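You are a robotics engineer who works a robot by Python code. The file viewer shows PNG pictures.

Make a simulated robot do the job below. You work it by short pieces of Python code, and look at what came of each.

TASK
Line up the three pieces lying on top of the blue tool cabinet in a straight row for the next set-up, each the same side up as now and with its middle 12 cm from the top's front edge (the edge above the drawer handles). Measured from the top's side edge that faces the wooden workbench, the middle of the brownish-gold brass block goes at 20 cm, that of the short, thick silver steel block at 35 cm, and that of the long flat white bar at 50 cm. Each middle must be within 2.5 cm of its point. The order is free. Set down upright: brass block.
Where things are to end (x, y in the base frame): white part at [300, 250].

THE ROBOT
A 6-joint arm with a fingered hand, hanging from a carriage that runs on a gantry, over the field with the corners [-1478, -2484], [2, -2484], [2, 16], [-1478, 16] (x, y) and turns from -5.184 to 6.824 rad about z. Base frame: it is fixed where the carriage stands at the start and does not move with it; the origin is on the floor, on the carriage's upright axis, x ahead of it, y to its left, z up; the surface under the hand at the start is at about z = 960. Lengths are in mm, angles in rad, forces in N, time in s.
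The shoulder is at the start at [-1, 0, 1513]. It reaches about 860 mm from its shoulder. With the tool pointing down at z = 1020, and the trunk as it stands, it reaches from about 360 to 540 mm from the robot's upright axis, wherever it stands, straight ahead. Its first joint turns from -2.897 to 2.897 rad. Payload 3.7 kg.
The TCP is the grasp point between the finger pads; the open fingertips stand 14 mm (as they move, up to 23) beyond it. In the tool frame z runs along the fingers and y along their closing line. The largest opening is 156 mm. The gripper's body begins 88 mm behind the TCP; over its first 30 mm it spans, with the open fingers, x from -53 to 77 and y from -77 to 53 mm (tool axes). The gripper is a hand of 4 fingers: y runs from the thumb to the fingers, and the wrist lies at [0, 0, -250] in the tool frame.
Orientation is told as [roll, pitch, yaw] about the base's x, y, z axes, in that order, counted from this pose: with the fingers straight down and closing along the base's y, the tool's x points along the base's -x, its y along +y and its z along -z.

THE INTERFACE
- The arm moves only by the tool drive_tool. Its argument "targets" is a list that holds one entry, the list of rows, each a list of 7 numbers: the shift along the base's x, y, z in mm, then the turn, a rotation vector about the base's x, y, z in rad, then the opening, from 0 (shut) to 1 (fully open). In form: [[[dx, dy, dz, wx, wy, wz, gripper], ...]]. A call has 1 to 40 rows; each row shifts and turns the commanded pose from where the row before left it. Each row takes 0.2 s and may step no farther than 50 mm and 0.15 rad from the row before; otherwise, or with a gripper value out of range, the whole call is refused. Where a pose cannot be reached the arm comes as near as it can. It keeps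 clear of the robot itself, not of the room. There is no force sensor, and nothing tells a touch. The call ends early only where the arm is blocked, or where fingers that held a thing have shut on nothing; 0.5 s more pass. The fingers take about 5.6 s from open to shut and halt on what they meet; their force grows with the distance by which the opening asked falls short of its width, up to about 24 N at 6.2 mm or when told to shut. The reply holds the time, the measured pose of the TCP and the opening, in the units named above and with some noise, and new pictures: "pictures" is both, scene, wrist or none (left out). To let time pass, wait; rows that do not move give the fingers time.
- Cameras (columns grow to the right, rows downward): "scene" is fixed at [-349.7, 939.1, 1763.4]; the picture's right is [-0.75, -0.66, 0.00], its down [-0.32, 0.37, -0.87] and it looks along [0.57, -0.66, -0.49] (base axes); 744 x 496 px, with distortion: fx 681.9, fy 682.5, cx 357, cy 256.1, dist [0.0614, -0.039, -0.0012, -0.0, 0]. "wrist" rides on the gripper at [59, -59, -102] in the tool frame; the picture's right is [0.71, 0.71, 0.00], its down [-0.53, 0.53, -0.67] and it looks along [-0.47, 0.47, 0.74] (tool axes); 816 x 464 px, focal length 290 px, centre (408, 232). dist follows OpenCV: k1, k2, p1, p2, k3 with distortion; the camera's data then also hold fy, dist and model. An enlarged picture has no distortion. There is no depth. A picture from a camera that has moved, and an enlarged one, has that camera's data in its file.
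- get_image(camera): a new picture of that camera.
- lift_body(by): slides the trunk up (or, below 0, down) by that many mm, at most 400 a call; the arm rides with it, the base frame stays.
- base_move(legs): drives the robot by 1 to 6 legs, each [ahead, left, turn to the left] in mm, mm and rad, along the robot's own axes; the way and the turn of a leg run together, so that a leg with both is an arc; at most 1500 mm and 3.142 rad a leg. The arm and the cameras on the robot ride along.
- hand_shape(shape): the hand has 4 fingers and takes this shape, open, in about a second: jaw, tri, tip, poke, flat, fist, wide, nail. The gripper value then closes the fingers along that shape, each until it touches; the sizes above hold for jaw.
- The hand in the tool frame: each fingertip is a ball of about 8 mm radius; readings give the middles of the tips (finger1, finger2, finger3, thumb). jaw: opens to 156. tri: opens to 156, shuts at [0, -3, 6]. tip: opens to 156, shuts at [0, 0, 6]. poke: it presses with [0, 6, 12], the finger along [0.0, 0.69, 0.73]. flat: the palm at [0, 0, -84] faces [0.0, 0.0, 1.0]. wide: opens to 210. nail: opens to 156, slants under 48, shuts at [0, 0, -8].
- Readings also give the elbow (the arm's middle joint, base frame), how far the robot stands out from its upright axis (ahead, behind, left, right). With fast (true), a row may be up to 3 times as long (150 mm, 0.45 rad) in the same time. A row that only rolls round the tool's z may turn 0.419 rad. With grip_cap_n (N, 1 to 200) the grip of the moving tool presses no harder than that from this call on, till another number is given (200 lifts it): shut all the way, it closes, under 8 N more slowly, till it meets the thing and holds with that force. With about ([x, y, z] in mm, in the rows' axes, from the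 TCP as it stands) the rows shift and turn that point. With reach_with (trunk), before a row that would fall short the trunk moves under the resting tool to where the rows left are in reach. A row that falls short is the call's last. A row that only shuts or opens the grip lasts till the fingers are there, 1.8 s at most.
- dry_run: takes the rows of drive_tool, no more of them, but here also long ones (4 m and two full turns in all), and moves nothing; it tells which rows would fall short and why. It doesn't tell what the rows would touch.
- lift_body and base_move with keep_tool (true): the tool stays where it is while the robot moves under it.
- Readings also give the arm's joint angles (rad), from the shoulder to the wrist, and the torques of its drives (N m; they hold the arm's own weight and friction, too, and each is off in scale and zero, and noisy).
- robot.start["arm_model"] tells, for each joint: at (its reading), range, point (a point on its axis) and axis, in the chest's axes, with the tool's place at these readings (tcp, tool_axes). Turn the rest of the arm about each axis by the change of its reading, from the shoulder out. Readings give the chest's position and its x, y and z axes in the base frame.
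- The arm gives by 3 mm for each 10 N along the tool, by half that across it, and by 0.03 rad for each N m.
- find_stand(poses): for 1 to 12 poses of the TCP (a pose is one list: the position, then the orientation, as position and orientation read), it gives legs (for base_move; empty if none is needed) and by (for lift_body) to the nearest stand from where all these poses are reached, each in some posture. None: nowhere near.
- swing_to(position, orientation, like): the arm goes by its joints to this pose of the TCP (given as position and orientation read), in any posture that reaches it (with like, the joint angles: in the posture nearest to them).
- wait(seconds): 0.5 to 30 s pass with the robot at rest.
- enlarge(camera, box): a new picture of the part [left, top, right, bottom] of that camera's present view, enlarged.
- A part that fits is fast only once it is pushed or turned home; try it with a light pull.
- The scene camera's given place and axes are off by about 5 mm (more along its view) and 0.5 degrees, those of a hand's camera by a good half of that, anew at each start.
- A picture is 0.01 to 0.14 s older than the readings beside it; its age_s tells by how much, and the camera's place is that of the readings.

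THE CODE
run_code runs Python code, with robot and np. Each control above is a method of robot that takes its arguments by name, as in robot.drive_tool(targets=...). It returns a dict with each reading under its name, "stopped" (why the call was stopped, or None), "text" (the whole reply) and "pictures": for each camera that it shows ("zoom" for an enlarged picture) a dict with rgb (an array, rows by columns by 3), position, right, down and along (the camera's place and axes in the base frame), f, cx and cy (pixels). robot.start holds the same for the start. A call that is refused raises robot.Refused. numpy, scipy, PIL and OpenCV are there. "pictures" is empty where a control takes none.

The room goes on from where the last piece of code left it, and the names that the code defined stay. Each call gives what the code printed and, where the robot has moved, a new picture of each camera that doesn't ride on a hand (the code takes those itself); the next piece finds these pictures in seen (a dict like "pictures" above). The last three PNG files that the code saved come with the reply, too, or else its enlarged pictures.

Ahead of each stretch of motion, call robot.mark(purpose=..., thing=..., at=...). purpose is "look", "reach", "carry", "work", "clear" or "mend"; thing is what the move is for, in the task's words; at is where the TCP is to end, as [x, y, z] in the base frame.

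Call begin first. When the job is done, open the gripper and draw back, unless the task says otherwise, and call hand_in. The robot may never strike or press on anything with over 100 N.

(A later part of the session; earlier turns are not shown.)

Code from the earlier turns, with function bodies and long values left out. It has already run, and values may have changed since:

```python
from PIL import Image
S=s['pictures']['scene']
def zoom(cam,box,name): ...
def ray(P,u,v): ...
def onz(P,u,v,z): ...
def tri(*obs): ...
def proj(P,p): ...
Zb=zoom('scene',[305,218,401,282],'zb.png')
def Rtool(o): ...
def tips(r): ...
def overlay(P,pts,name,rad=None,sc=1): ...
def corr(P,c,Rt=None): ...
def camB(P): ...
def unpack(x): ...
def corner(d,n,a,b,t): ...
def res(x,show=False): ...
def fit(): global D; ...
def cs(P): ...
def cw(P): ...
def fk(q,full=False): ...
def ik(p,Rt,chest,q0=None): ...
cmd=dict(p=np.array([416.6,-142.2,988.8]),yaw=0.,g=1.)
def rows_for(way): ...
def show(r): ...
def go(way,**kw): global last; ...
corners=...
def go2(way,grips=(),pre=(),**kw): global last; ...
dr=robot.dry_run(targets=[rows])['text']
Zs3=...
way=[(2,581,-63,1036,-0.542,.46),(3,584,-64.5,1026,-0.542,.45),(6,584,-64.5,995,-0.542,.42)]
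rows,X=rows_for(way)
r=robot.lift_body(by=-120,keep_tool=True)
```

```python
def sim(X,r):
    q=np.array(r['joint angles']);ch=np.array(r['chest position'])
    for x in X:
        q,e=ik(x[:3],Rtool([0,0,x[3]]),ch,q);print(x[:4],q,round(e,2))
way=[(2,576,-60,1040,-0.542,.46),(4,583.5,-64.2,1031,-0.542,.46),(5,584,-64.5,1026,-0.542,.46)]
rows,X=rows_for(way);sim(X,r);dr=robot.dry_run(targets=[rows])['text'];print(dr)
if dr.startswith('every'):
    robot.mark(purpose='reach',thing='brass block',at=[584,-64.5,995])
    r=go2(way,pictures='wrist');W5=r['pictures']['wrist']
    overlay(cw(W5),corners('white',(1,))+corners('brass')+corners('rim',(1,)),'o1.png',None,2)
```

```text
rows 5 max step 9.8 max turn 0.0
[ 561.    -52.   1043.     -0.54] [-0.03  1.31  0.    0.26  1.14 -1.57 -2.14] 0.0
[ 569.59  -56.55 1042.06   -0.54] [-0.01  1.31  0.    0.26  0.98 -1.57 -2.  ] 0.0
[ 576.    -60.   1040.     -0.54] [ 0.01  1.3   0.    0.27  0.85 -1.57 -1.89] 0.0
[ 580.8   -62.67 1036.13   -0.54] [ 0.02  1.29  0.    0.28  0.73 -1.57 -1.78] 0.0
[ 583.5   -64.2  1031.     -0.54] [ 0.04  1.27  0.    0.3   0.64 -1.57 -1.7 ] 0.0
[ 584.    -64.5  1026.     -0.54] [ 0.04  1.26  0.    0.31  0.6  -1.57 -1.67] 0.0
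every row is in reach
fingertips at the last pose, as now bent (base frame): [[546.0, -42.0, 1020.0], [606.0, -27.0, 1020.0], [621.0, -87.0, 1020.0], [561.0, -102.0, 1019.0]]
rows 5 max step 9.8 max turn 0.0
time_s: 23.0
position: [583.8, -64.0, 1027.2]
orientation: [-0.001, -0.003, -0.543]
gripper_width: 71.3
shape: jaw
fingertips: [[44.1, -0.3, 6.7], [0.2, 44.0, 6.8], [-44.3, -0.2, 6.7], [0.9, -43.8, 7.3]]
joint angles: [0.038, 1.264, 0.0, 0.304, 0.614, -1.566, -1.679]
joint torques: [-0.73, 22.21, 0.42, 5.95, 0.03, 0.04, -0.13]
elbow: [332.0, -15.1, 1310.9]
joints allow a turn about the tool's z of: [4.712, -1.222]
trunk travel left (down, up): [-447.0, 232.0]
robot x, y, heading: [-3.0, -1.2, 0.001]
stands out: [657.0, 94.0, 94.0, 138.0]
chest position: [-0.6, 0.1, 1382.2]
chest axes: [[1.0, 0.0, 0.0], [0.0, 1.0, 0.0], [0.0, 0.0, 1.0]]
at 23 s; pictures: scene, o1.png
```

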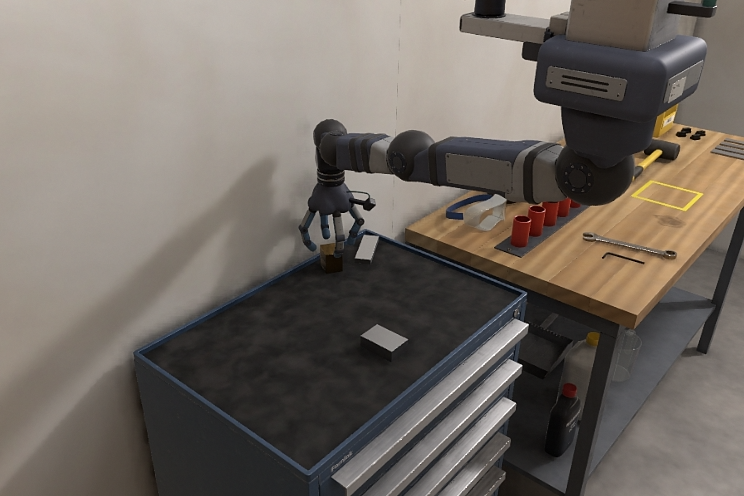

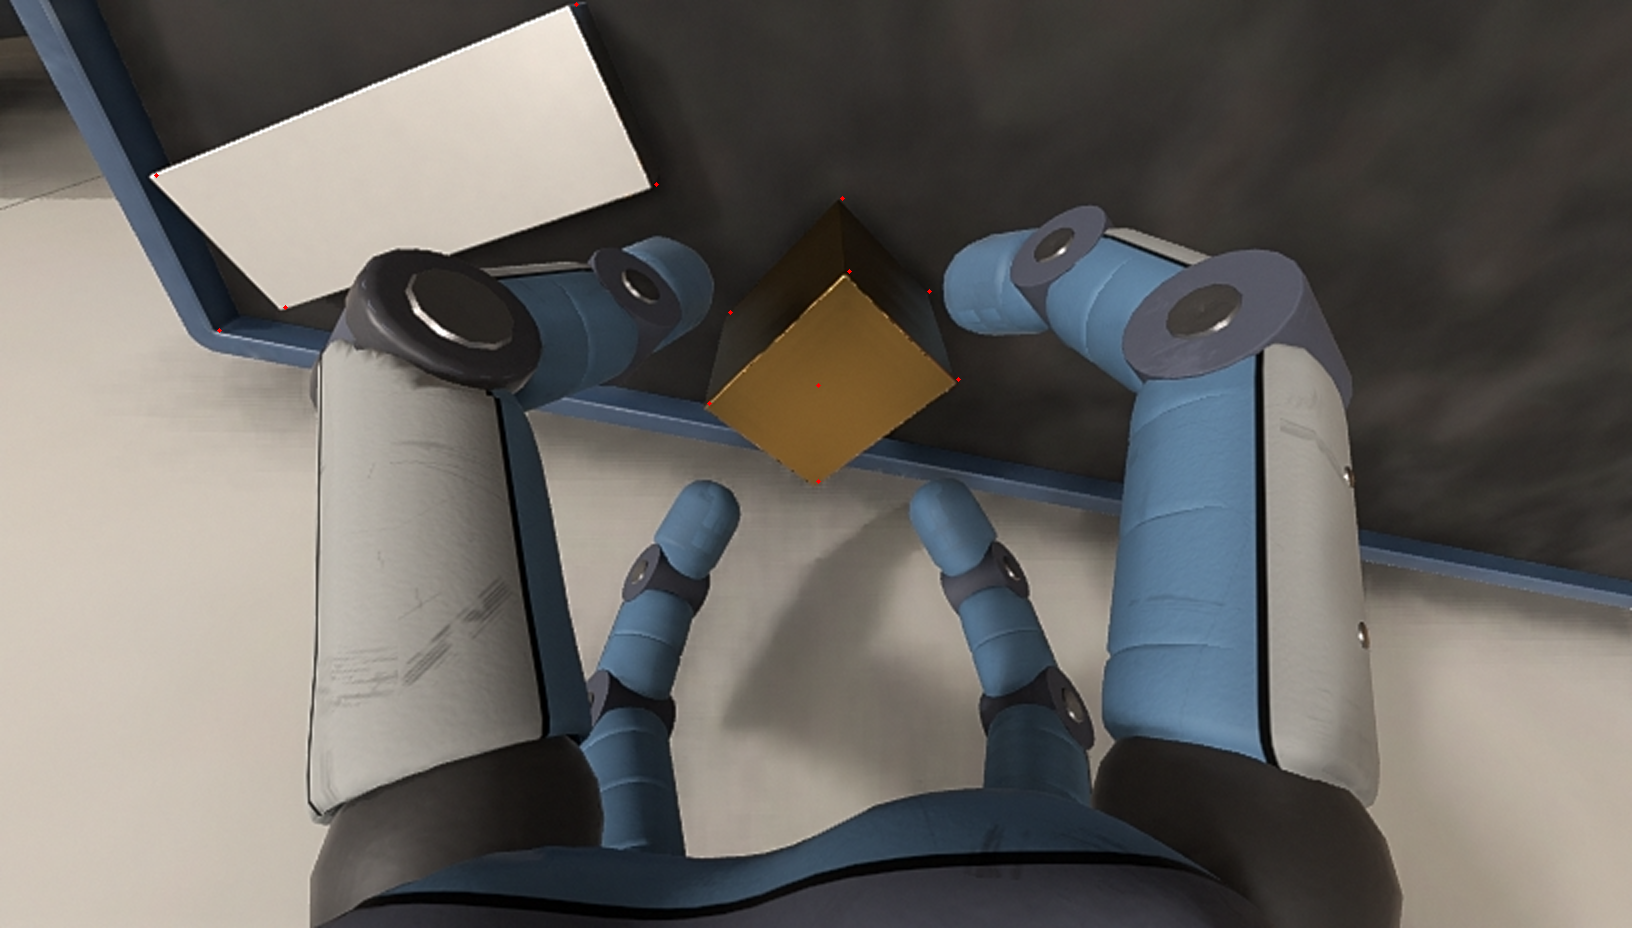

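```python
bc=np.array([onz(cw(W5),u/2,v/2,1009.6) for u,v in((845,275),(957,382),(815,485),(705,407))]);print(bc,bc.mean(0))
wc=np.array([onz(cw(W5),u/2,v/2,972.5) for u,v in((150,176),(569,5),(652,187),(282,309))]);print(wc,wc.mean(0))
way=[(1,584.2,-64.8,1018,-0.542,.45),(3,584.3,-65,1000,-0.542,.42),(4,584.3,-65,994,-0.542,.39)]
rows,X=rows_for(way);sim(X,r);dr=robot.dry_run(targets=[rows])['text'];print(dr)
if dr.startswith('every'):
    robot.mark(purpose='reach',thing='brass block',at=[584.3,-65,994])
    r=go2(way,grips=(0,),pictures='wrist');W6=r['pictures']['wrist']
    overlay(cw(W6),corners('brass',(1,)),'o1.png',None,1)
    Z1=zoom('scene',[275,205,395,285],'z1.png')
```

```text
[[ 553.42  -68.85 1009.6 ]
 [ 573.45  -34.36 1009.6 ]
 [ 616.23  -60.27 1009.6 ]
 [ 595.89  -94.32 1009.6 ]] [ 584.75  -64.45 1009.6 ]
[[ 585.31 -240.68  972.5 ]
 [ 524.95 -136.61  972.5 ]
 [ 557.94 -117.37  972.5 ]
 [ 618.04 -221.34  972.5 ]] [ 571.56 -179.    972.5 ]
rows 4 max step 9.3 max turn 0.0
[ 584.    -64.5  1026.     -0.54] [ 0.04  1.26  0.    0.31  0.6  -1.57 -1.67] 0.0
[ 584.2   -64.8  1018.     -0.54] [ 0.05  1.23  0.    0.34  0.54 -1.57 -1.61] 0.0
[ 584.27  -64.94 1008.66   -0.54] [ 0.06  1.21  0.    0.36  0.46 -1.57 -1.55] 0.0
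[ 584.3   -65.   1000.     -0.54] [ 0.07  1.18  0.    0.39  0.37 -1.57 -1.46] 0.0
[584.3  -65.   994.    -0.54] [ 0.08  1.16  0.    0.41  0.28 -1.57 -1.38] 0.0
every row is in reach
fingertips at the last pose, as now bent (base frame): [[546.0, -42.0, 988.0], [607.0, -27.0, 988.0], [622.0, -88.0, 988.0], [561.0, -103.0, 987.0]]
rows 4 max step 9.3 max turn 0.0
time_s: 26.4
position: [581.2, -64.7, 993.6]
orientation: [-0.001, -0.002, -0.539]
gripper_width: 39.1
shape: jaw
fingertips: [[27.3, -0.7, 6.4], [-0.7, 25.9, 5.5], [-31.1, 0.5, 6.0], [-0.2, -22.6, 4.4]]
joint angles: [0.07, 1.162, 0.0, 0.405, 0.321, -1.566, -1.421]
joint torques: [0.17, 24.44, 0.35, 6.31, 0.08, 0.25, -0.09]
elbow: [324.5, -24.4, 1281.2]
joints allow a turn about the tool's z of: [4.363, -2.094]
trunk travel left (down, up): [-447.0, 232.0]
robot x, y, heading: [-3.0, -1.2, 0.001]
stands out: [650.0, 94.0, 94.0, 128.0]
chest position: [-0.7, 0.3, 1382.2]
chest axes: [[1.0, 0.0, -0.0001], [0.0, 1.0, 0.0002], [0.0001, -0.0002, 1.0]]
at 26 s; pictures: scene, o1.png, z1.png
```

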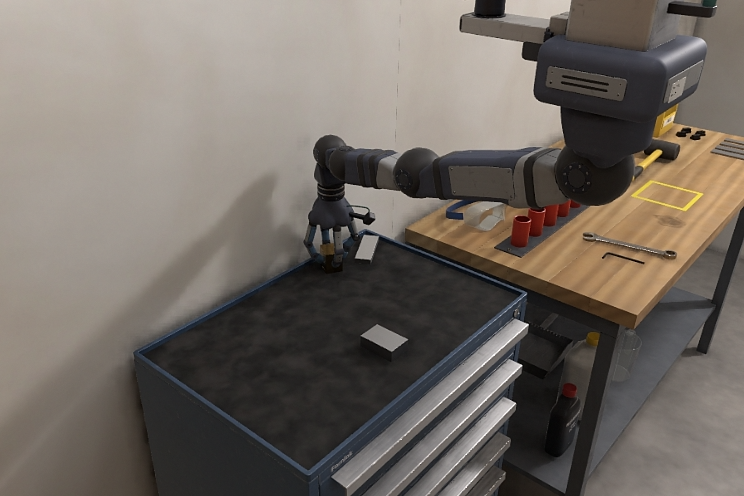

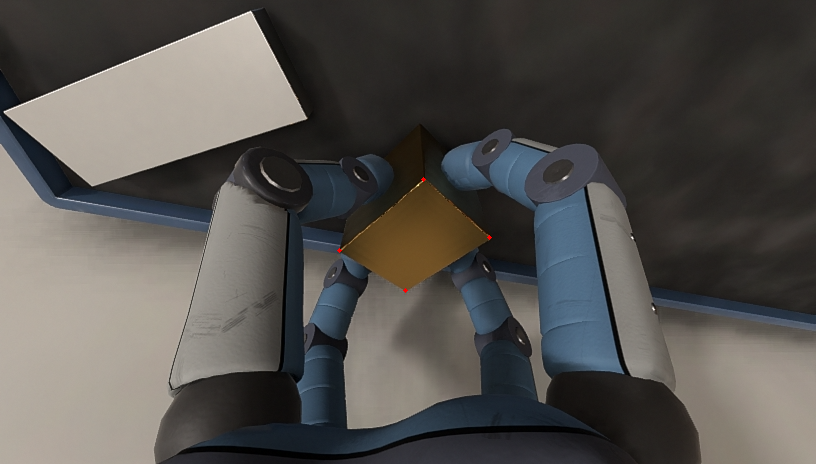

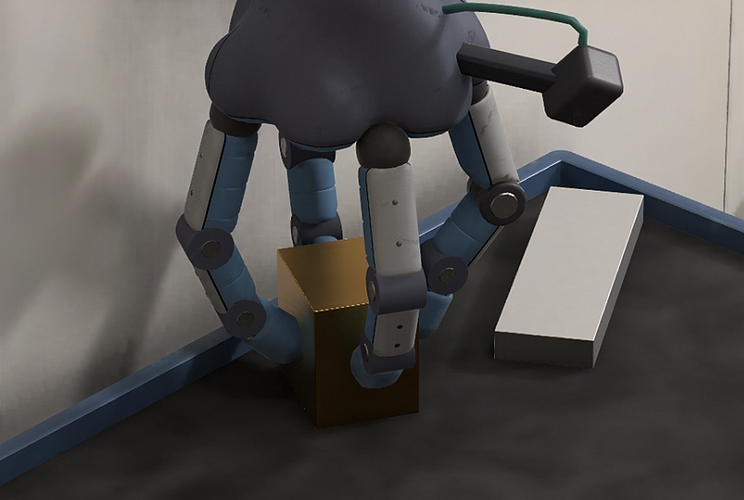

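```python
way=[(1,584,-65,1001,-0.542,0),(2,582,-64.3,1010,-0.50,0),(3,578,-63,1017,-0.39,0),(5,570,-59.5,1022,-0.12,0),(6,567,-58,1023,0,0)]
rows,X=rows_for(way);sim(X,r);dr=robot.dry_run(targets=[rows])['text'];print(dr)
if dr.startswith('every'):
    robot.mark(purpose='carry',thing='brass block',at=[299,-57,994])
    r=go2(way,pictures='wrist');Image.fromarray(r['pictures']['wrist']['rgb']).save('w.png')
    if not r['stopped'] and r['position'][2]>1012 and r['gripper_width']>35:
        r=robot.base_move(legs=[[299-r['position'][0],0,0]]);print(r['text'])
        W7=robot.get_image(camera='wrist')['pictures']['wrist'];Image.fromarray(W7['rgb']).save('w2.png')
        u,v=proj(cs(S),[301,-55,1000]);Z1=zoom('scene',[int(u-60),int(v-40),int(u+60),int(v+40)],'z1.png')
```

```text
rows 6 max step 9.2 max turn 0.137
[584.3  -65.   994.    -0.54] [ 0.08  1.16  0.    0.41  0.27 -1.57 -1.38] 0.0
[ 584.    -65.   1001.     -0.54] [ 0.06  1.18  0.    0.39  0.39 -1.57 -1.48] 0.0
[ 582.   -64.3 1010.    -0.5] [ 0.05  1.21  0.    0.36  0.54 -1.57 -1.66] 0.0
[ 578.    -63.   1017.     -0.39] [ 0.03  1.23  0.    0.34  0.7  -1.57 -1.91] 0.0
[ 573.84  -61.28 1020.13   -0.26] [ 0.02  1.24  0.    0.33  0.81 -1.57 -2.14] 0.0
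[ 570.    -59.5  1022.     -0.12] [ 0.    1.25  0.    0.32  0.9  -1.57 -2.35] 0.0
[ 567.  -58. 1023.    0.] [-0.    1.25  0.    0.32  0.96 -1.57 -2.53] 0.0
every row is in reach
fingertips at the last pose, as now bent (base frame): [[539.0, -58.0, 1017.0], [567.0, -32.0, 1017.0], [598.0, -58.0, 1017.0], [567.0, -81.0, 1018.0]]
rows 6 max step 9.2 max turn 0.137
time_s: 28.7
position: [565.4, -58.9, 1022.7]
orientation: [-0.001, 0.001, -0.006]
gripper_width: 39.0
shape: jaw
fingertips: [[27.3, -0.7, 6.4], [-0.7, 25.9, 5.5], [-31.1, 0.5, 6.0], [-0.2, -22.6, 4.4]]
joint angles: [-0.003, 1.251, 0.0, 0.318, 0.955, -1.569, -2.517]
joint torques: [-0.56, 27.06, 0.4, 7.89, -0.15, 0.17, -0.07]
elbow: [331.0, -0.8, 1308.3]
joints allow a turn about the tool's z of: [5.411, -0.349]
trunk travel left (down, up): [-447.0, 232.0]
robot x, y, heading: [-3.0, -1.2, 0.001]
stands out: [639.0, 94.0, 94.0, 141.0]
chest position: [-1.0, 0.1, 1382.1]
chest axes: [[1.0, 0.0, -0.0006], [0.0, 1.0, 0.0001], [0.0006, -0.0001, 1.0]]
time_s: 30.7
position: [304.7, -57.3, 1023.0]
orientation: [-0.001, 0.001, -0.006]
gripper_width: 39.0
shape: jaw
fingertips: [[27.3, -0.7, 6.4], [-0.7, 25.9, 5.5], [-31.1, 0.5, 6.0], [-0.2, -22.6, 4.4]]
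joint angles: [-0.003, 1.251, 0.0, 0.319, 0.955, -1.569, -2.519]
joint torques: [-0.87, 27.56, 0.29, 7.4, -0.08, 0.13, -0.1]
elbow: [70.1, 4.5, 1311.0]
trunk travel left (down, up): [-449.0, 230.0]
robot x, y, heading: [-262.2, 1.8, 0.001]
stands out: [639.0, 94.0, 94.0, 141.0]
chest position: [-265.1, 0.2, 1382.1]
chest axes: [[1.0, 0.0, -0.0006], [0.0, 1.0, 0.0001], [0.0006, -0.0001, 1.0]]
at 31 s; pictures: scene, w.png, w2.png, z1.png
```

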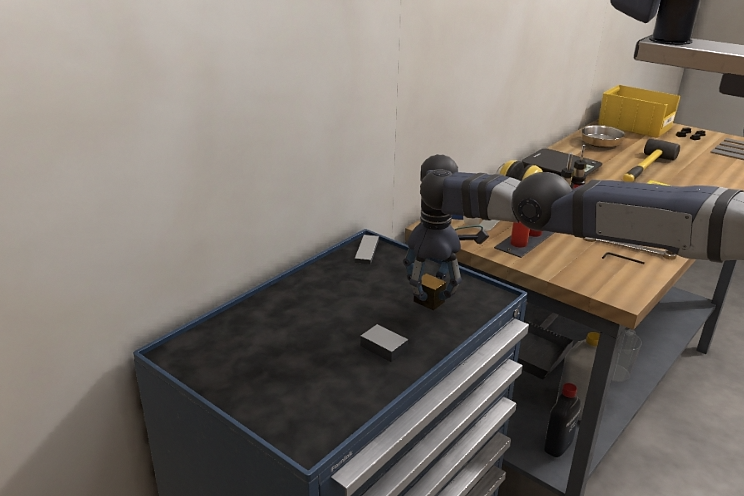

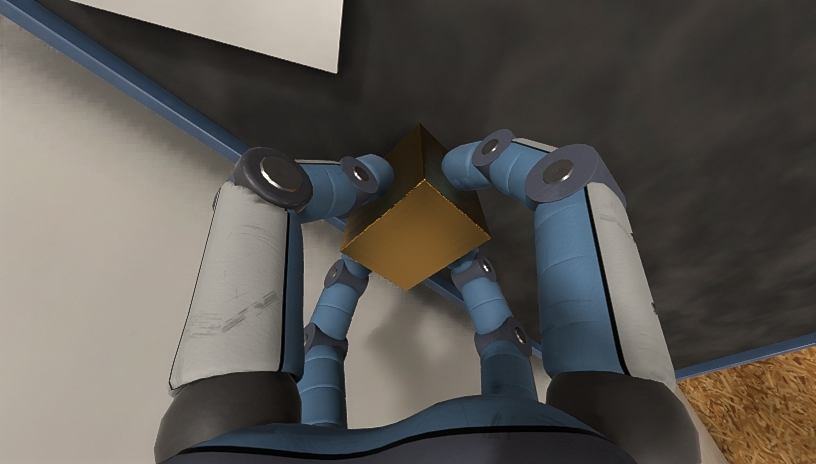

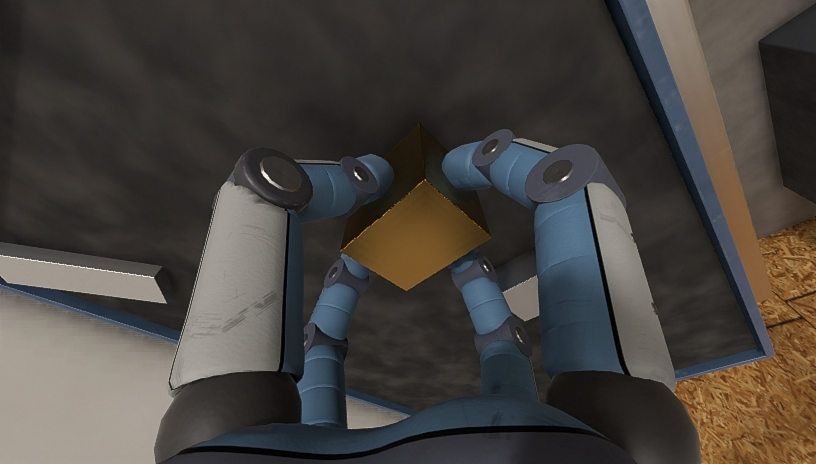

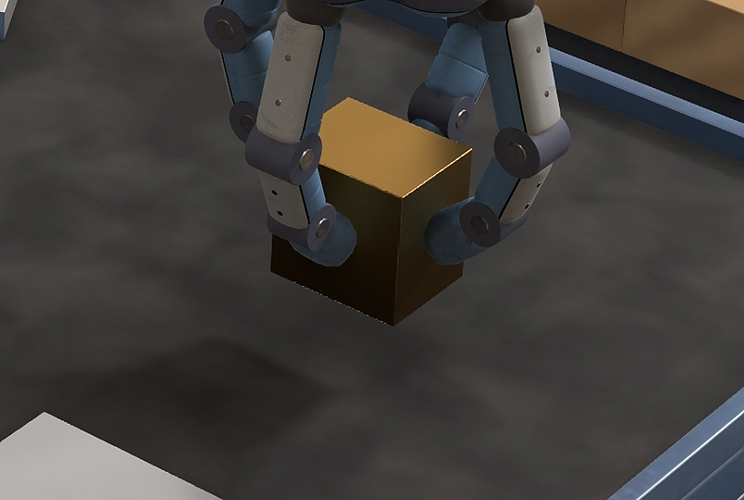

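```python
c=np.array([onz(cs(Z1),*uv,1039) for uv in((348,97),(472,149),(403,198))]);ctr=(c[0]+c[2])/2;print(c,ctr)
cmd['p']=np.array(r['position'],float)
dxy=np.array([301,-55.5])-ctr[:2];print(dxy);assert np.abs(dxy).max()<12
tx,ty=cmd['p'][:2]+dxy
way=[(2,tx-dxy[0]*.2,ty-dxy[1]*.2,1008,0,0),(3,tx,ty,1000,0,0),(5,tx,ty,993,0,0)]
rows,X=rows_for(way);dr=robot.dry_run(targets=[rows])['text'];print(dr)
if dr.startswith('every'):
    robot.mark(purpose='carry',thing='brass block',at=[float(tx),float(ty),993.5])
    r=go2(way,pictures='wrist');Image.fromarray(r['pictures']['wrist']['rgb']).save('w.png')
    u,v=proj(cs(S),[301,-55,1000]);Z1=zoom('scene',[int(u-60),int(v-40),int(u+60),int(v+40)],'z1.png')
```

```text
[[ 329.37  -76.43 1039.  ]
 [ 279.88  -76.14 1039.  ]
 [ 279.62  -36.83 1039.  ]] [ 304.49  -56.63 1039.  ]
[-3.49  1.13]
rows 5 max step 8.0 max turn 0.0
every row is in reach
fingertips at the last pose, as now bent (base frame): [[272.0, -57.0, 987.0], [300.0, -31.0, 987.0], [331.0, -57.0, 987.0], [299.0, -80.0, 988.0]]
rows 5 max step 8.0 max turn 0.0
time_s: 32.0
position: [298.9, -57.3, 993.9]
orientation: [-0.001, 0.001, -0.006]
gripper_width: 39.1
shape: jaw
fingertips: [[27.3, -0.7, 6.4], [-0.7, 25.9, 5.5], [-30.2, 0.0, 4.8], [-0.2, -22.6, 4.4]]
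joint angles: [0.0, 1.162, 0.0, 0.407, 0.88, -1.569, -2.445]
joint torques: [-1.18, 25.98, 0.42, 7.57, -0.02, 0.09, -0.14]
elbow: [62.9, 1.1, 1279.3]
joints allow a turn about the tool's z of: [5.411, -0.524]
trunk travel left (down, up): [-449.0, 230.0]
robot x, y, heading: [-262.7, 1.8, 0.001]
stands out: [635.0, 94.0, 94.0, 140.0]
chest position: [-265.5, 0.1, 1382.2]
chest axes: [[1.0, 0.0, -0.0005], [0.0, 1.0, -0.0001], [0.0005, 0.0001, 1.0]]
at 32 s; pictures: scene, w.png, z1.png
```

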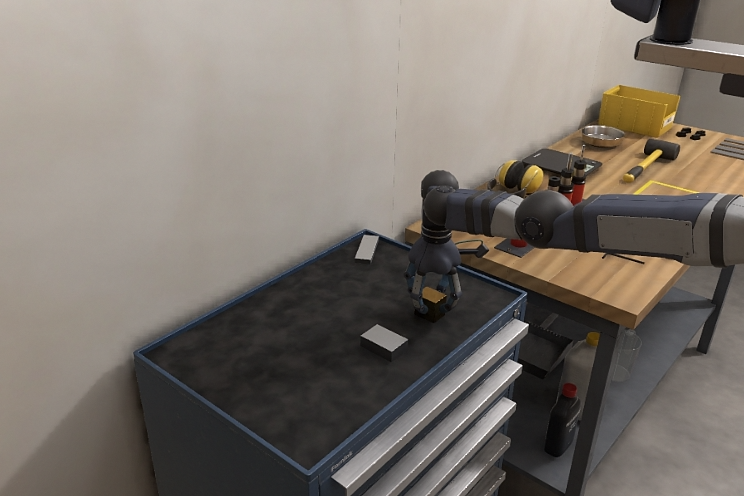

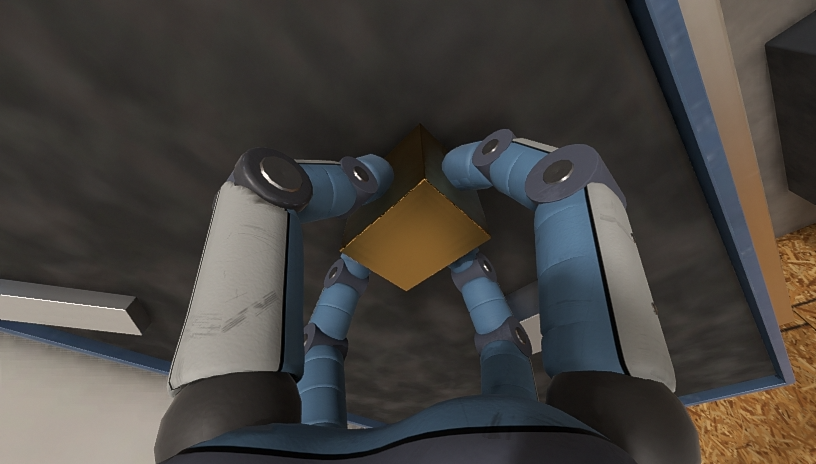

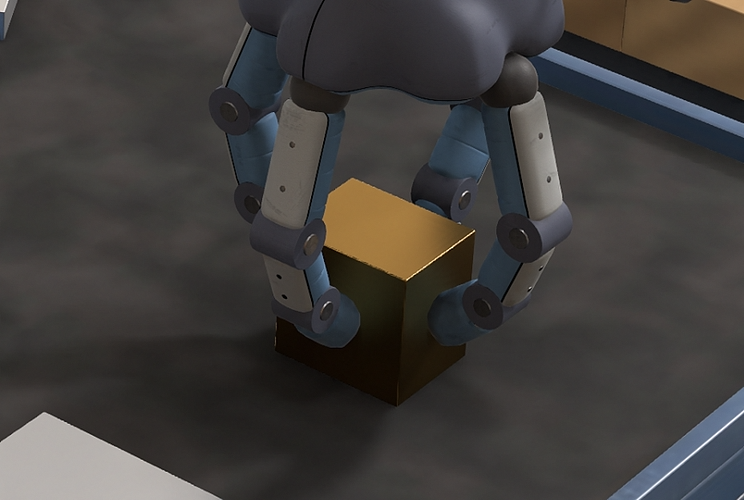

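```python
cmd['p']=np.array([299.5,-57,993.]);bx,by=cmd['p'][:2]
way=[(1,bx,by,1002,0,.48),(2,bx,by,1016,0,.48),(3,bx+1,by-1,1027,-0.02,.48),(4,bx+4,by-9,1032,-0.14,.48),(5,bx+7,by-19,1033,-0.26,.48)]
save=dict(cmd);cmd['g']=.48;rows,X=rows_for(way);cmd.update(save);dr=robot.dry_run(targets=[rows])['text'];print(dr)
if dr.startswith('every'):
    robot.mark(purpose='clear',thing='brass block',at=[float(bx+7),float(by-19),1033])
    r=go2(way,pre=(.48,))
    if not r['stopped'] and r['position'][2]>1029:
        robot.mark(purpose='reach',thing='white bar',at=[571.5,-179,975])
        r=robot.base_move(legs=[[min(568-r['position'][0],262),-179-r['position'][1],0]]);print(r['text'])
        W8=robot.get_image(camera='wrist')['pictures']['wrist']
        overlay(cw(W8),corners('white',(1,))+corners('rim',(1,)),'o1.png',None,2)
        Z1=zoom('scene',[305,195,425,275],'z1.png');overlay(cs(Z1),tips(r),'z1.png',8)
```

```text
rows 5 max step 14.0 max turn 0.12
every row is in reach
fingertips at the last pose, as now bent (base frame): [[279.0, -69.0, 1027.0], [313.0, -51.0, 1027.0], [336.0, -84.0, 1028.0], [300.0, -98.0, 1028.0]]
rows 5 max step 14.0 max turn 0.12
time_s: 34.8
position: [306.8, -76.9, 1033.4]
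orientation: [-0.006, -0.003, -0.27]
gripper_width: 75.6
shape: jaw
fingertips: [[44.8, 0.8, 5.8], [0.5, 45.3, 7.0], [-46.0, -0.4, 6.0], [-0.2, -44.7, 5.8]]
joint angles: [0.031, 1.286, 0.0, 0.279, 0.89, -1.562, -2.222]
joint torques: [-0.3, 22.0, 0.43, 5.82, -0.15, 0.08, -0.1]
elbow: [70.1, -12.2, 1321.1]
joints allow a turn about the tool's z of: [5.236, -0.698]
trunk travel left (down, up): [-449.0, 230.0]
robot x, y, heading: [-262.7, 1.8, 0.001]
stands out: [651.0, 94.0, 94.0, 157.0]
chest position: [-265.0, 0.2, 1382.2]
chest axes: [[1.0, 0.0, 0.0], [0.0, 1.0, 0.0001], [0.0, -0.0001, 1.0]]
time_s: 36.9
position: [569.5, -179.5, 1034.3]
orientation: [-0.006, -0.003, -0.268]
gripper_width: 75.6
shape: jaw
fingertips: [[44.8, 0.8, 5.8], [0.5, 45.3, 7.0], [-46.0, -0.4, 6.0], [-0.2, -44.7, 5.8]]
joint angles: [0.031, 1.285, 0.0, 0.281, 0.892, -1.564, -2.225]
joint torques: [-1.08, 22.19, 0.44, 5.74, 0.0, 0.18, -0.13]
elbow: [330.1, -114.3, 1321.4]
trunk travel left (down, up): [-449.0, 230.0]
robot x, y, heading: [-0.6, -95.7, -0.004]
stands out: [651.0, 94.0, 94.0, 157.0]
chest position: [-2.9, -102.3, 1382.5]
chest axes: [[1.0, -0.0018, 0.0], [0.0018, 1.0, 0.0], [0.0, 0.0, 1.0]]
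at 37 s; pictures: scene, o1.png, z1.png
```

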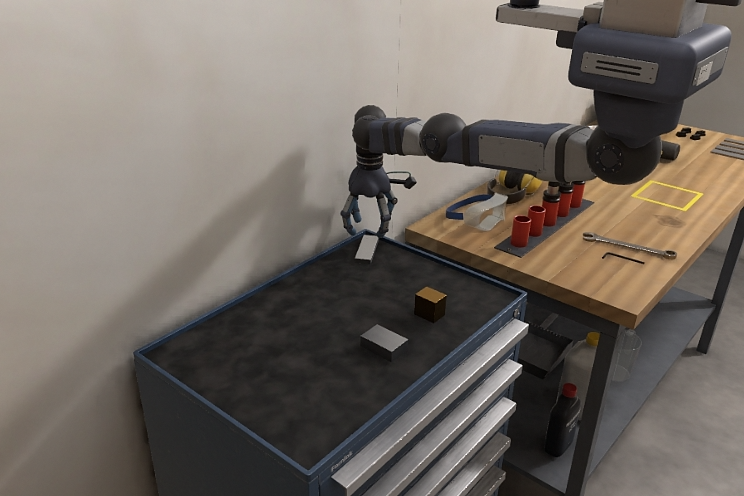

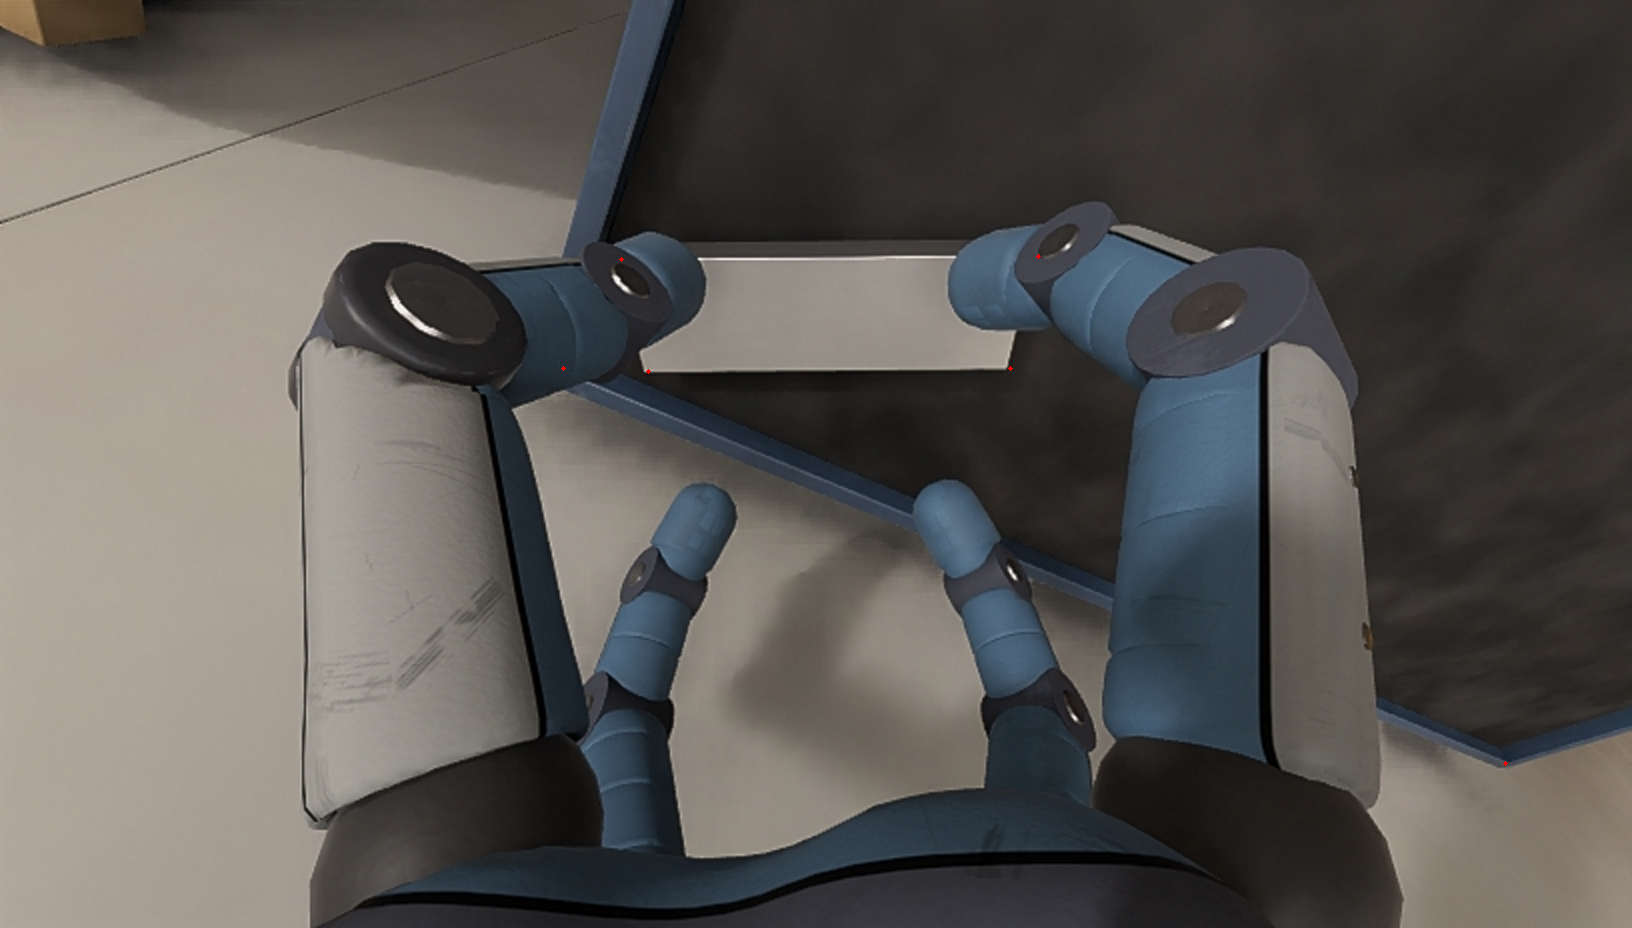

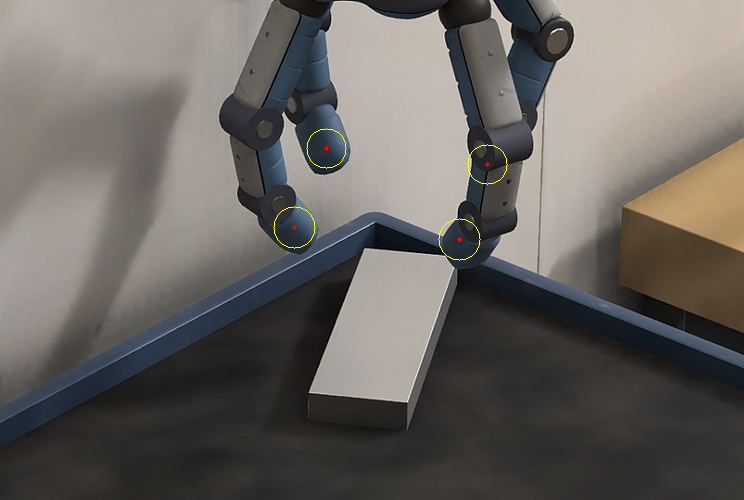

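```python
cmd['p']=np.array([569.5,-179.5,1033.8]);cmd['yaw']=-0.268
way=[(1,570.5,-179.3,1024,-0.266,.5),(3,572.3,-179,992,-0.261,.5),(4,572.5,-179,982,-0.261,.5),(6,572.5,-179,975.2,-0.261,.48)]
rows,X=rows_for(way);sim(X,r);dr=robot.dry_run(targets=[rows])['text'];print(dr)
if dr.startswith('every'):
    robot.mark(purpose='reach',thing='white bar',at=[571.5,-179,975])
    r=go2(way,grips=(0,),pictures='wrist');W9=r['pictures']['wrist']
    overlay(cw(W9),corners('white',(1,))+corners('rim',(1,)),'o1.png',None,2)
    Z1=zoom('scene',[315,205,420,275],'z1.png')
```

```text
rows 6 max step 16.1 max turn 0.003
[ 569.5  -179.5  1033.8    -0.27] [ 0.04  1.28  0.    0.29  0.87 -1.57 -2.21] 0.0
[ 570.5  -179.3  1024.     -0.27] [ 0.04  1.25  0.    0.32  0.81 -1.57 -2.16] 0.0
[ 571.56 -179.11 1008.04   -0.26] [ 0.05  1.2   0.    0.37  0.7  -1.57 -2.06] 0.0
[ 572.3  -179.    992.     -0.26] [ 0.07  1.15  0.    0.42  0.56 -1.57 -1.94] 0.0
[ 572.5  -179.    982.     -0.26] [ 0.08  1.12  0.    0.45  0.45 -1.57 -1.83] 0.0
[ 572.5  -179.    977.26   -0.26] [ 0.09  1.11  0.    0.46  0.38 -1.57 -1.78] 0.0
[ 572.5  -179.    975.2    -0.26] [ 0.09  1.1   0.    0.47  0.35 -1.57 -1.75] 0.0
every row is in reach
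fingertips at the last pose, as now bent (base frame): [[528.0, -168.0, 969.0], [583.0, -136.0, 969.0], [616.0, -191.0, 969.0], [560.0, -223.0, 969.0]]
rows 6 max step 16.1 max turn 0.003
time_s: 40.7
position: [570.4, -178.2, 975.4]
orientation: [-0.009, 0.001, -0.26]
gripper_width: 51.0
shape: jaw
fingertips: [[27.2, -7.5, 3.6], [-5.5, 27.1, 2.6], [-25.9, 10.0, 3.2], [-0.7, -29.6, 3.9]]
joint angles: [0.072, 1.117, 0.0, 0.435, 0.457, -1.553, -1.84]
joint torques: [-1.06, 23.58, 0.46, 6.05, -0.08, 0.2, -0.08]
elbow: [316.2, -124.7, 1264.4]
joints allow a turn about the tool's z of: [4.887, -1.222]
trunk travel left (down, up): [-449.0, 230.0]
robot x, y, heading: [-0.1, -96.0, -0.004]
stands out: [645.0, 94.0, 94.0, 149.0]
chest position: [-2.5, -102.6, 1382.5]
chest axes: [[1.0, -0.0017, -0.0001], [0.0017, 1.0, 0.0], [0.0001, 0.0, 1.0]]
at 41 s; pictures: scene, o1.png, z1.png
```

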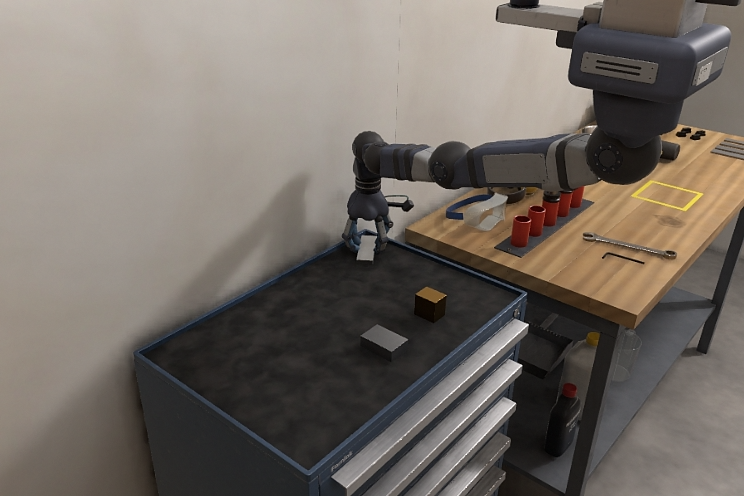

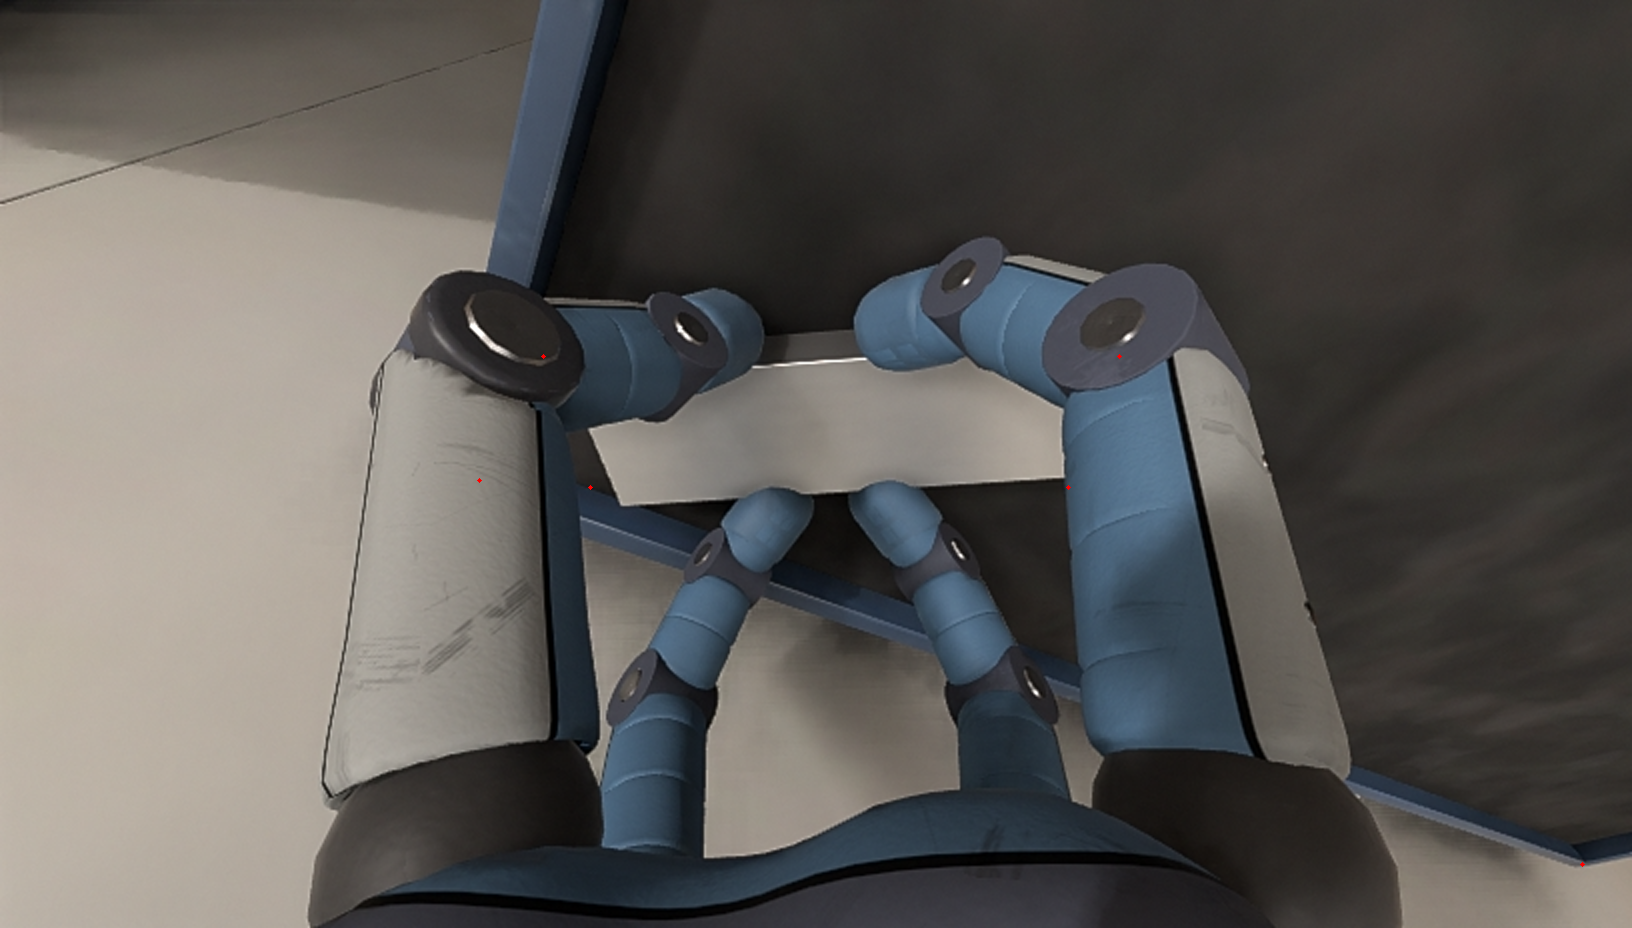

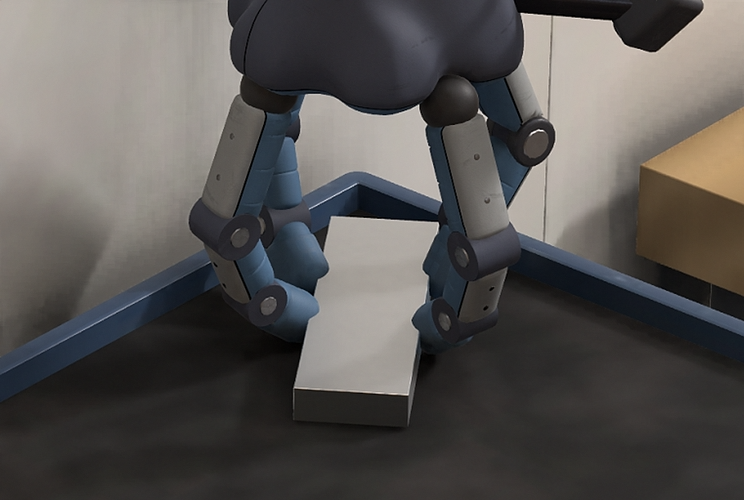

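```python
print(tri((cs(Z1),329,216),(cw(W9),311,253)))
print('before',tri((cs(Zb),455,132),(cw(W8),323.5,186)),tri((cs(Zb),455,132),(cw(W5),141,154.5)))
print(tips(r))
for z_ in (972.5,975,977):
    a=[onz(cs(Z1),*uv,z_) for uv in((294,389),(411,395),(329,216))]
    e=[onz(cw(W9),u/2,v/2,z_) for u,v in((622,506),(1060,478),(755,366),(858,358))]
    dl=(a[2]-a[0]);dl/=np.linalg.norm(dl);n=np.array([-dl[1],dl[0],0])
    print(z_,a,'ang',np.arctan2(dl[1],dl[0]),'ctr',(a[1]+a[2])/2,'edge offs',[round((p-a[0])@n,1) for p in e], 'tips',[round((p-a[0])@n,1) for p in tips(r)])
Zq=zoom('wrist',[330,130,500,290],'zq.png')
```

```text
(array([ 617.09, -211.23,  974.81]), [0.2, 0.2])
before (array([ 617.39, -220.24,  972.47]), [0.4, 0.4]) (array([ 619.71, -223.4 ,  970.12]), [0.1, 0.1])
[[ 542.17 -178.49  971.89]
 [ 582.67 -153.45  972.55]
 [ 597.99 -175.22  972.08]
 [ 563.45 -207.02  971.77]]
972.5 [array([ 549.37, -113.74,  972.5 ]), array([ 518. , -136. ,  972.5]), array([ 619.61, -214.4 ,  972.5 ])] ang -0.9615003310669359 ctr [ 568.81 -175.2   972.5 ] edge offs [np.float64(2.2), np.float64(1.6), np.float64(-36.6), np.float64(-36.7)] tips [np.float64(-43.0), np.float64(4.6), np.float64(4.7), np.float64(-41.8)]
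975 [array([ 546.53, -110.41,  975.  ]), array([ 515.26, -132.6 ,  975.  ]), array([ 616.56, -210.75,  975.  ])] ang -0.9615003310669354 ctr [ 565.91 -171.68  975.  ] edge offs [np.float64(0.2), np.float64(-0.4), np.float64(-37.7), np.float64(-37.8)] tips [np.float64(-42.5), np.float64(5.0), np.float64(5.1), np.float64(-41.4)]
977 [array([ 544.26, -107.75,  977.  ]), array([ 513.07, -129.88,  977.  ]), array([ 614.11, -207.83,  977.  ])] ang -0.9615003310669339 ctr [ 563.59 -168.86  977.  ] edge offs [np.float64(-1.4), np.float64(-2.0), np.float64(-38.6), np.float64(-38.7)] tips [np.float64(-42.2), np.float64(5.3), np.float64(5.4), np.float64(-41.1)]
at 41 s; pictures: zq.png
```

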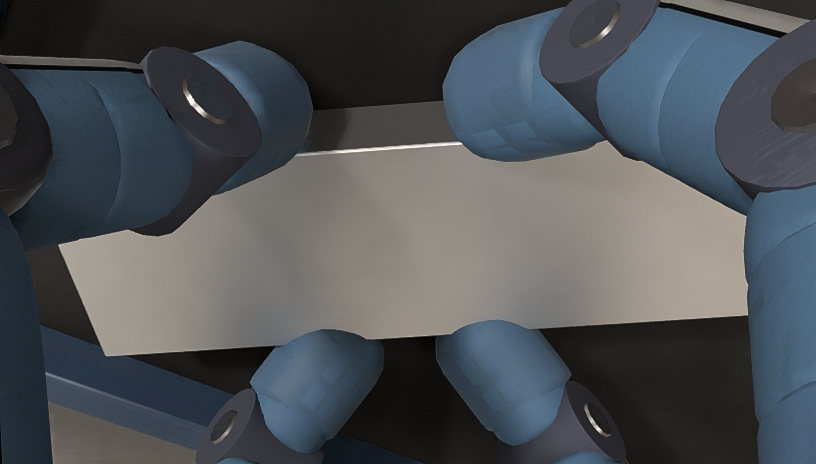

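```python
way=[(1,572.3,-178.7,981,-0.261,0),(2,571.5,-176,991,-0.261,0),(3,571,-165,998,-0.23,0),(5,570,-115,1003,-0.08,0),(9,557,15,1004,0.35,0),(12,527,113,1004,0.64,0),(14,517,138,1004,0.70,0)]
rows,X=rows_for(way);sim(X[::2],r);dr=robot.dry_run(targets=[rows])['text'];print(dr)
if dr.startswith('every'):
    robot.mark(purpose='carry',thing='white bar',at=[309,246,974])
    r=go2(way,pictures='wrist');Wa=r['pictures']['wrist'];Image.fromarray(Wa['rgb']).save('w.png')
    held=Wa['rgb'][195:235,330:500].mean();print('bar brightness',held,W9['rgb'][195:235,330:500].mean())
    if not r['stopped'] and r['position'][2]>999 and r['gripper_width']>42 and held>100:
        r=robot.base_move(legs=[[309-r['position'][0],min(246-r['position'][1],108),0]]);print(r['text'])
        Wb=robot.get_image(camera='wrist')['pictures']['wrist'];Image.fromarray(Wb['rgb']).save('w2.png')
        u,v=proj(cs(S),[301,245,1000]);Z1=zoom('scene',[int(u-66),int(v-48),int(u+66),int(v+40)],'z1.png')
```

```text
rows 14 max step 37.9 max turn 0.114
[ 572.5  -179.    975.2    -0.26] [ 0.09  1.1   0.    0.47  0.36 -1.57 -1.76] 0.0
[ 571.5  -176.    991.     -0.26] [ 0.06  1.15  0.    0.42  0.6  -1.57 -1.96] 0.0
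[ 570.58 -143.3  1001.35   -0.17] [-0.02  1.18  0.    0.39  0.77 -1.57 -2.16] 0.0
[ 568.46  -85.13 1003.44    0.02] [-0.13  1.19  0.    0.38  0.85 -1.57 -2.31] 0.0
[ 561.71  -18.42 1003.94    0.24] [-0.25  1.19  0.    0.38  0.87 -1.57 -2.44] 0.0
[ 548.44   50.99 1004.      0.46] [-0.37  1.19  0.    0.38  0.84 -1.57 -2.51] 0.0
[ 527.    113.   1004.      0.64] [-0.48  1.19  0.    0.38  0.85 -1.57 -2.58] 0.0
[ 517.   138.  1004.     0.7] [-0.53  1.19  0.    0.38  0.83 -1.57 -2.57] 0.0
every row is in reach
fingertips at the last pose, as now bent (base frame): [[500.0, 115.0, 1001.0], [503.0, 162.0, 1001.0], [529.0, 162.0, 1001.0], [535.0, 115.0, 1000.0]]
rows 14 max step 37.9 max turn 0.114
time_s: 44.0
position: [515.4, 138.0, 1004.8]
orientation: [-0.009, 0.002, 0.7]
gripper_width: 51.3
shape: jaw
fingertips: [[27.2, -7.5, 3.6], [-5.5, 27.3, 3.0], [-25.9, 10.0, 3.2], [-0.7, -29.6, 3.9]]
joint angles: [-0.541, 1.197, 0.0, 0.368, 0.885, -1.559, -2.616]
joint torques: [-0.96, 23.1, 0.38, 5.88, -0.13, 0.07, -0.06]
elbow: [279.2, 63.3, 1288.3]
joints allow a turn about the tool's z of: [5.585, -0.349]
trunk travel left (down, up): [-449.0, 230.0]
robot x, y, heading: [-0.1, -96.0, -0.004]
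stands out: [572.0, 94.0, 313.0, 94.0]
chest position: [-2.5, -102.6, 1382.5]
chest axes: [[1.0, -0.0017, 0.0], [0.0017, 1.0, 0.0], [0.0, 0.0, 1.0]]
bar brightness 117.25308823529411 132.47926470588234
time_s: 46.3
position: [308.0, 245.7, 1003.6]
orientation: [-0.007, 0.001, 0.698]
gripper_width: 51.8
shape: jaw
fingertips: [[27.2, -7.5, 3.6], [-5.5, 27.3, 3.0], [-25.9, 10.0, 3.2], [-0.7, -29.6, 3.9]]
joint angles: [-0.539, 1.196, 0.0, 0.372, 0.887, -1.56, -2.618]
joint torques: [-0.98, 23.15, 0.43, 5.93, -0.06, 0.16, -0.1]
elbow: [71.4, 173.6, 1290.7]
trunk travel left (down, up): [-449.0, 230.0]
robot x, y, heading: [-210.4, 5.3, -0.005]
stands out: [572.0, 94.0, 313.0, 94.0]
chest position: [-208.8, 4.6, 1383.4]
chest axes: [[1.0, -0.0017, -0.0001], [0.0017, 1.0, 0.0], [0.0001, 0.0, 1.0]]
at 46 s; pictures: scene, w.png, w2.png, z1.png
```

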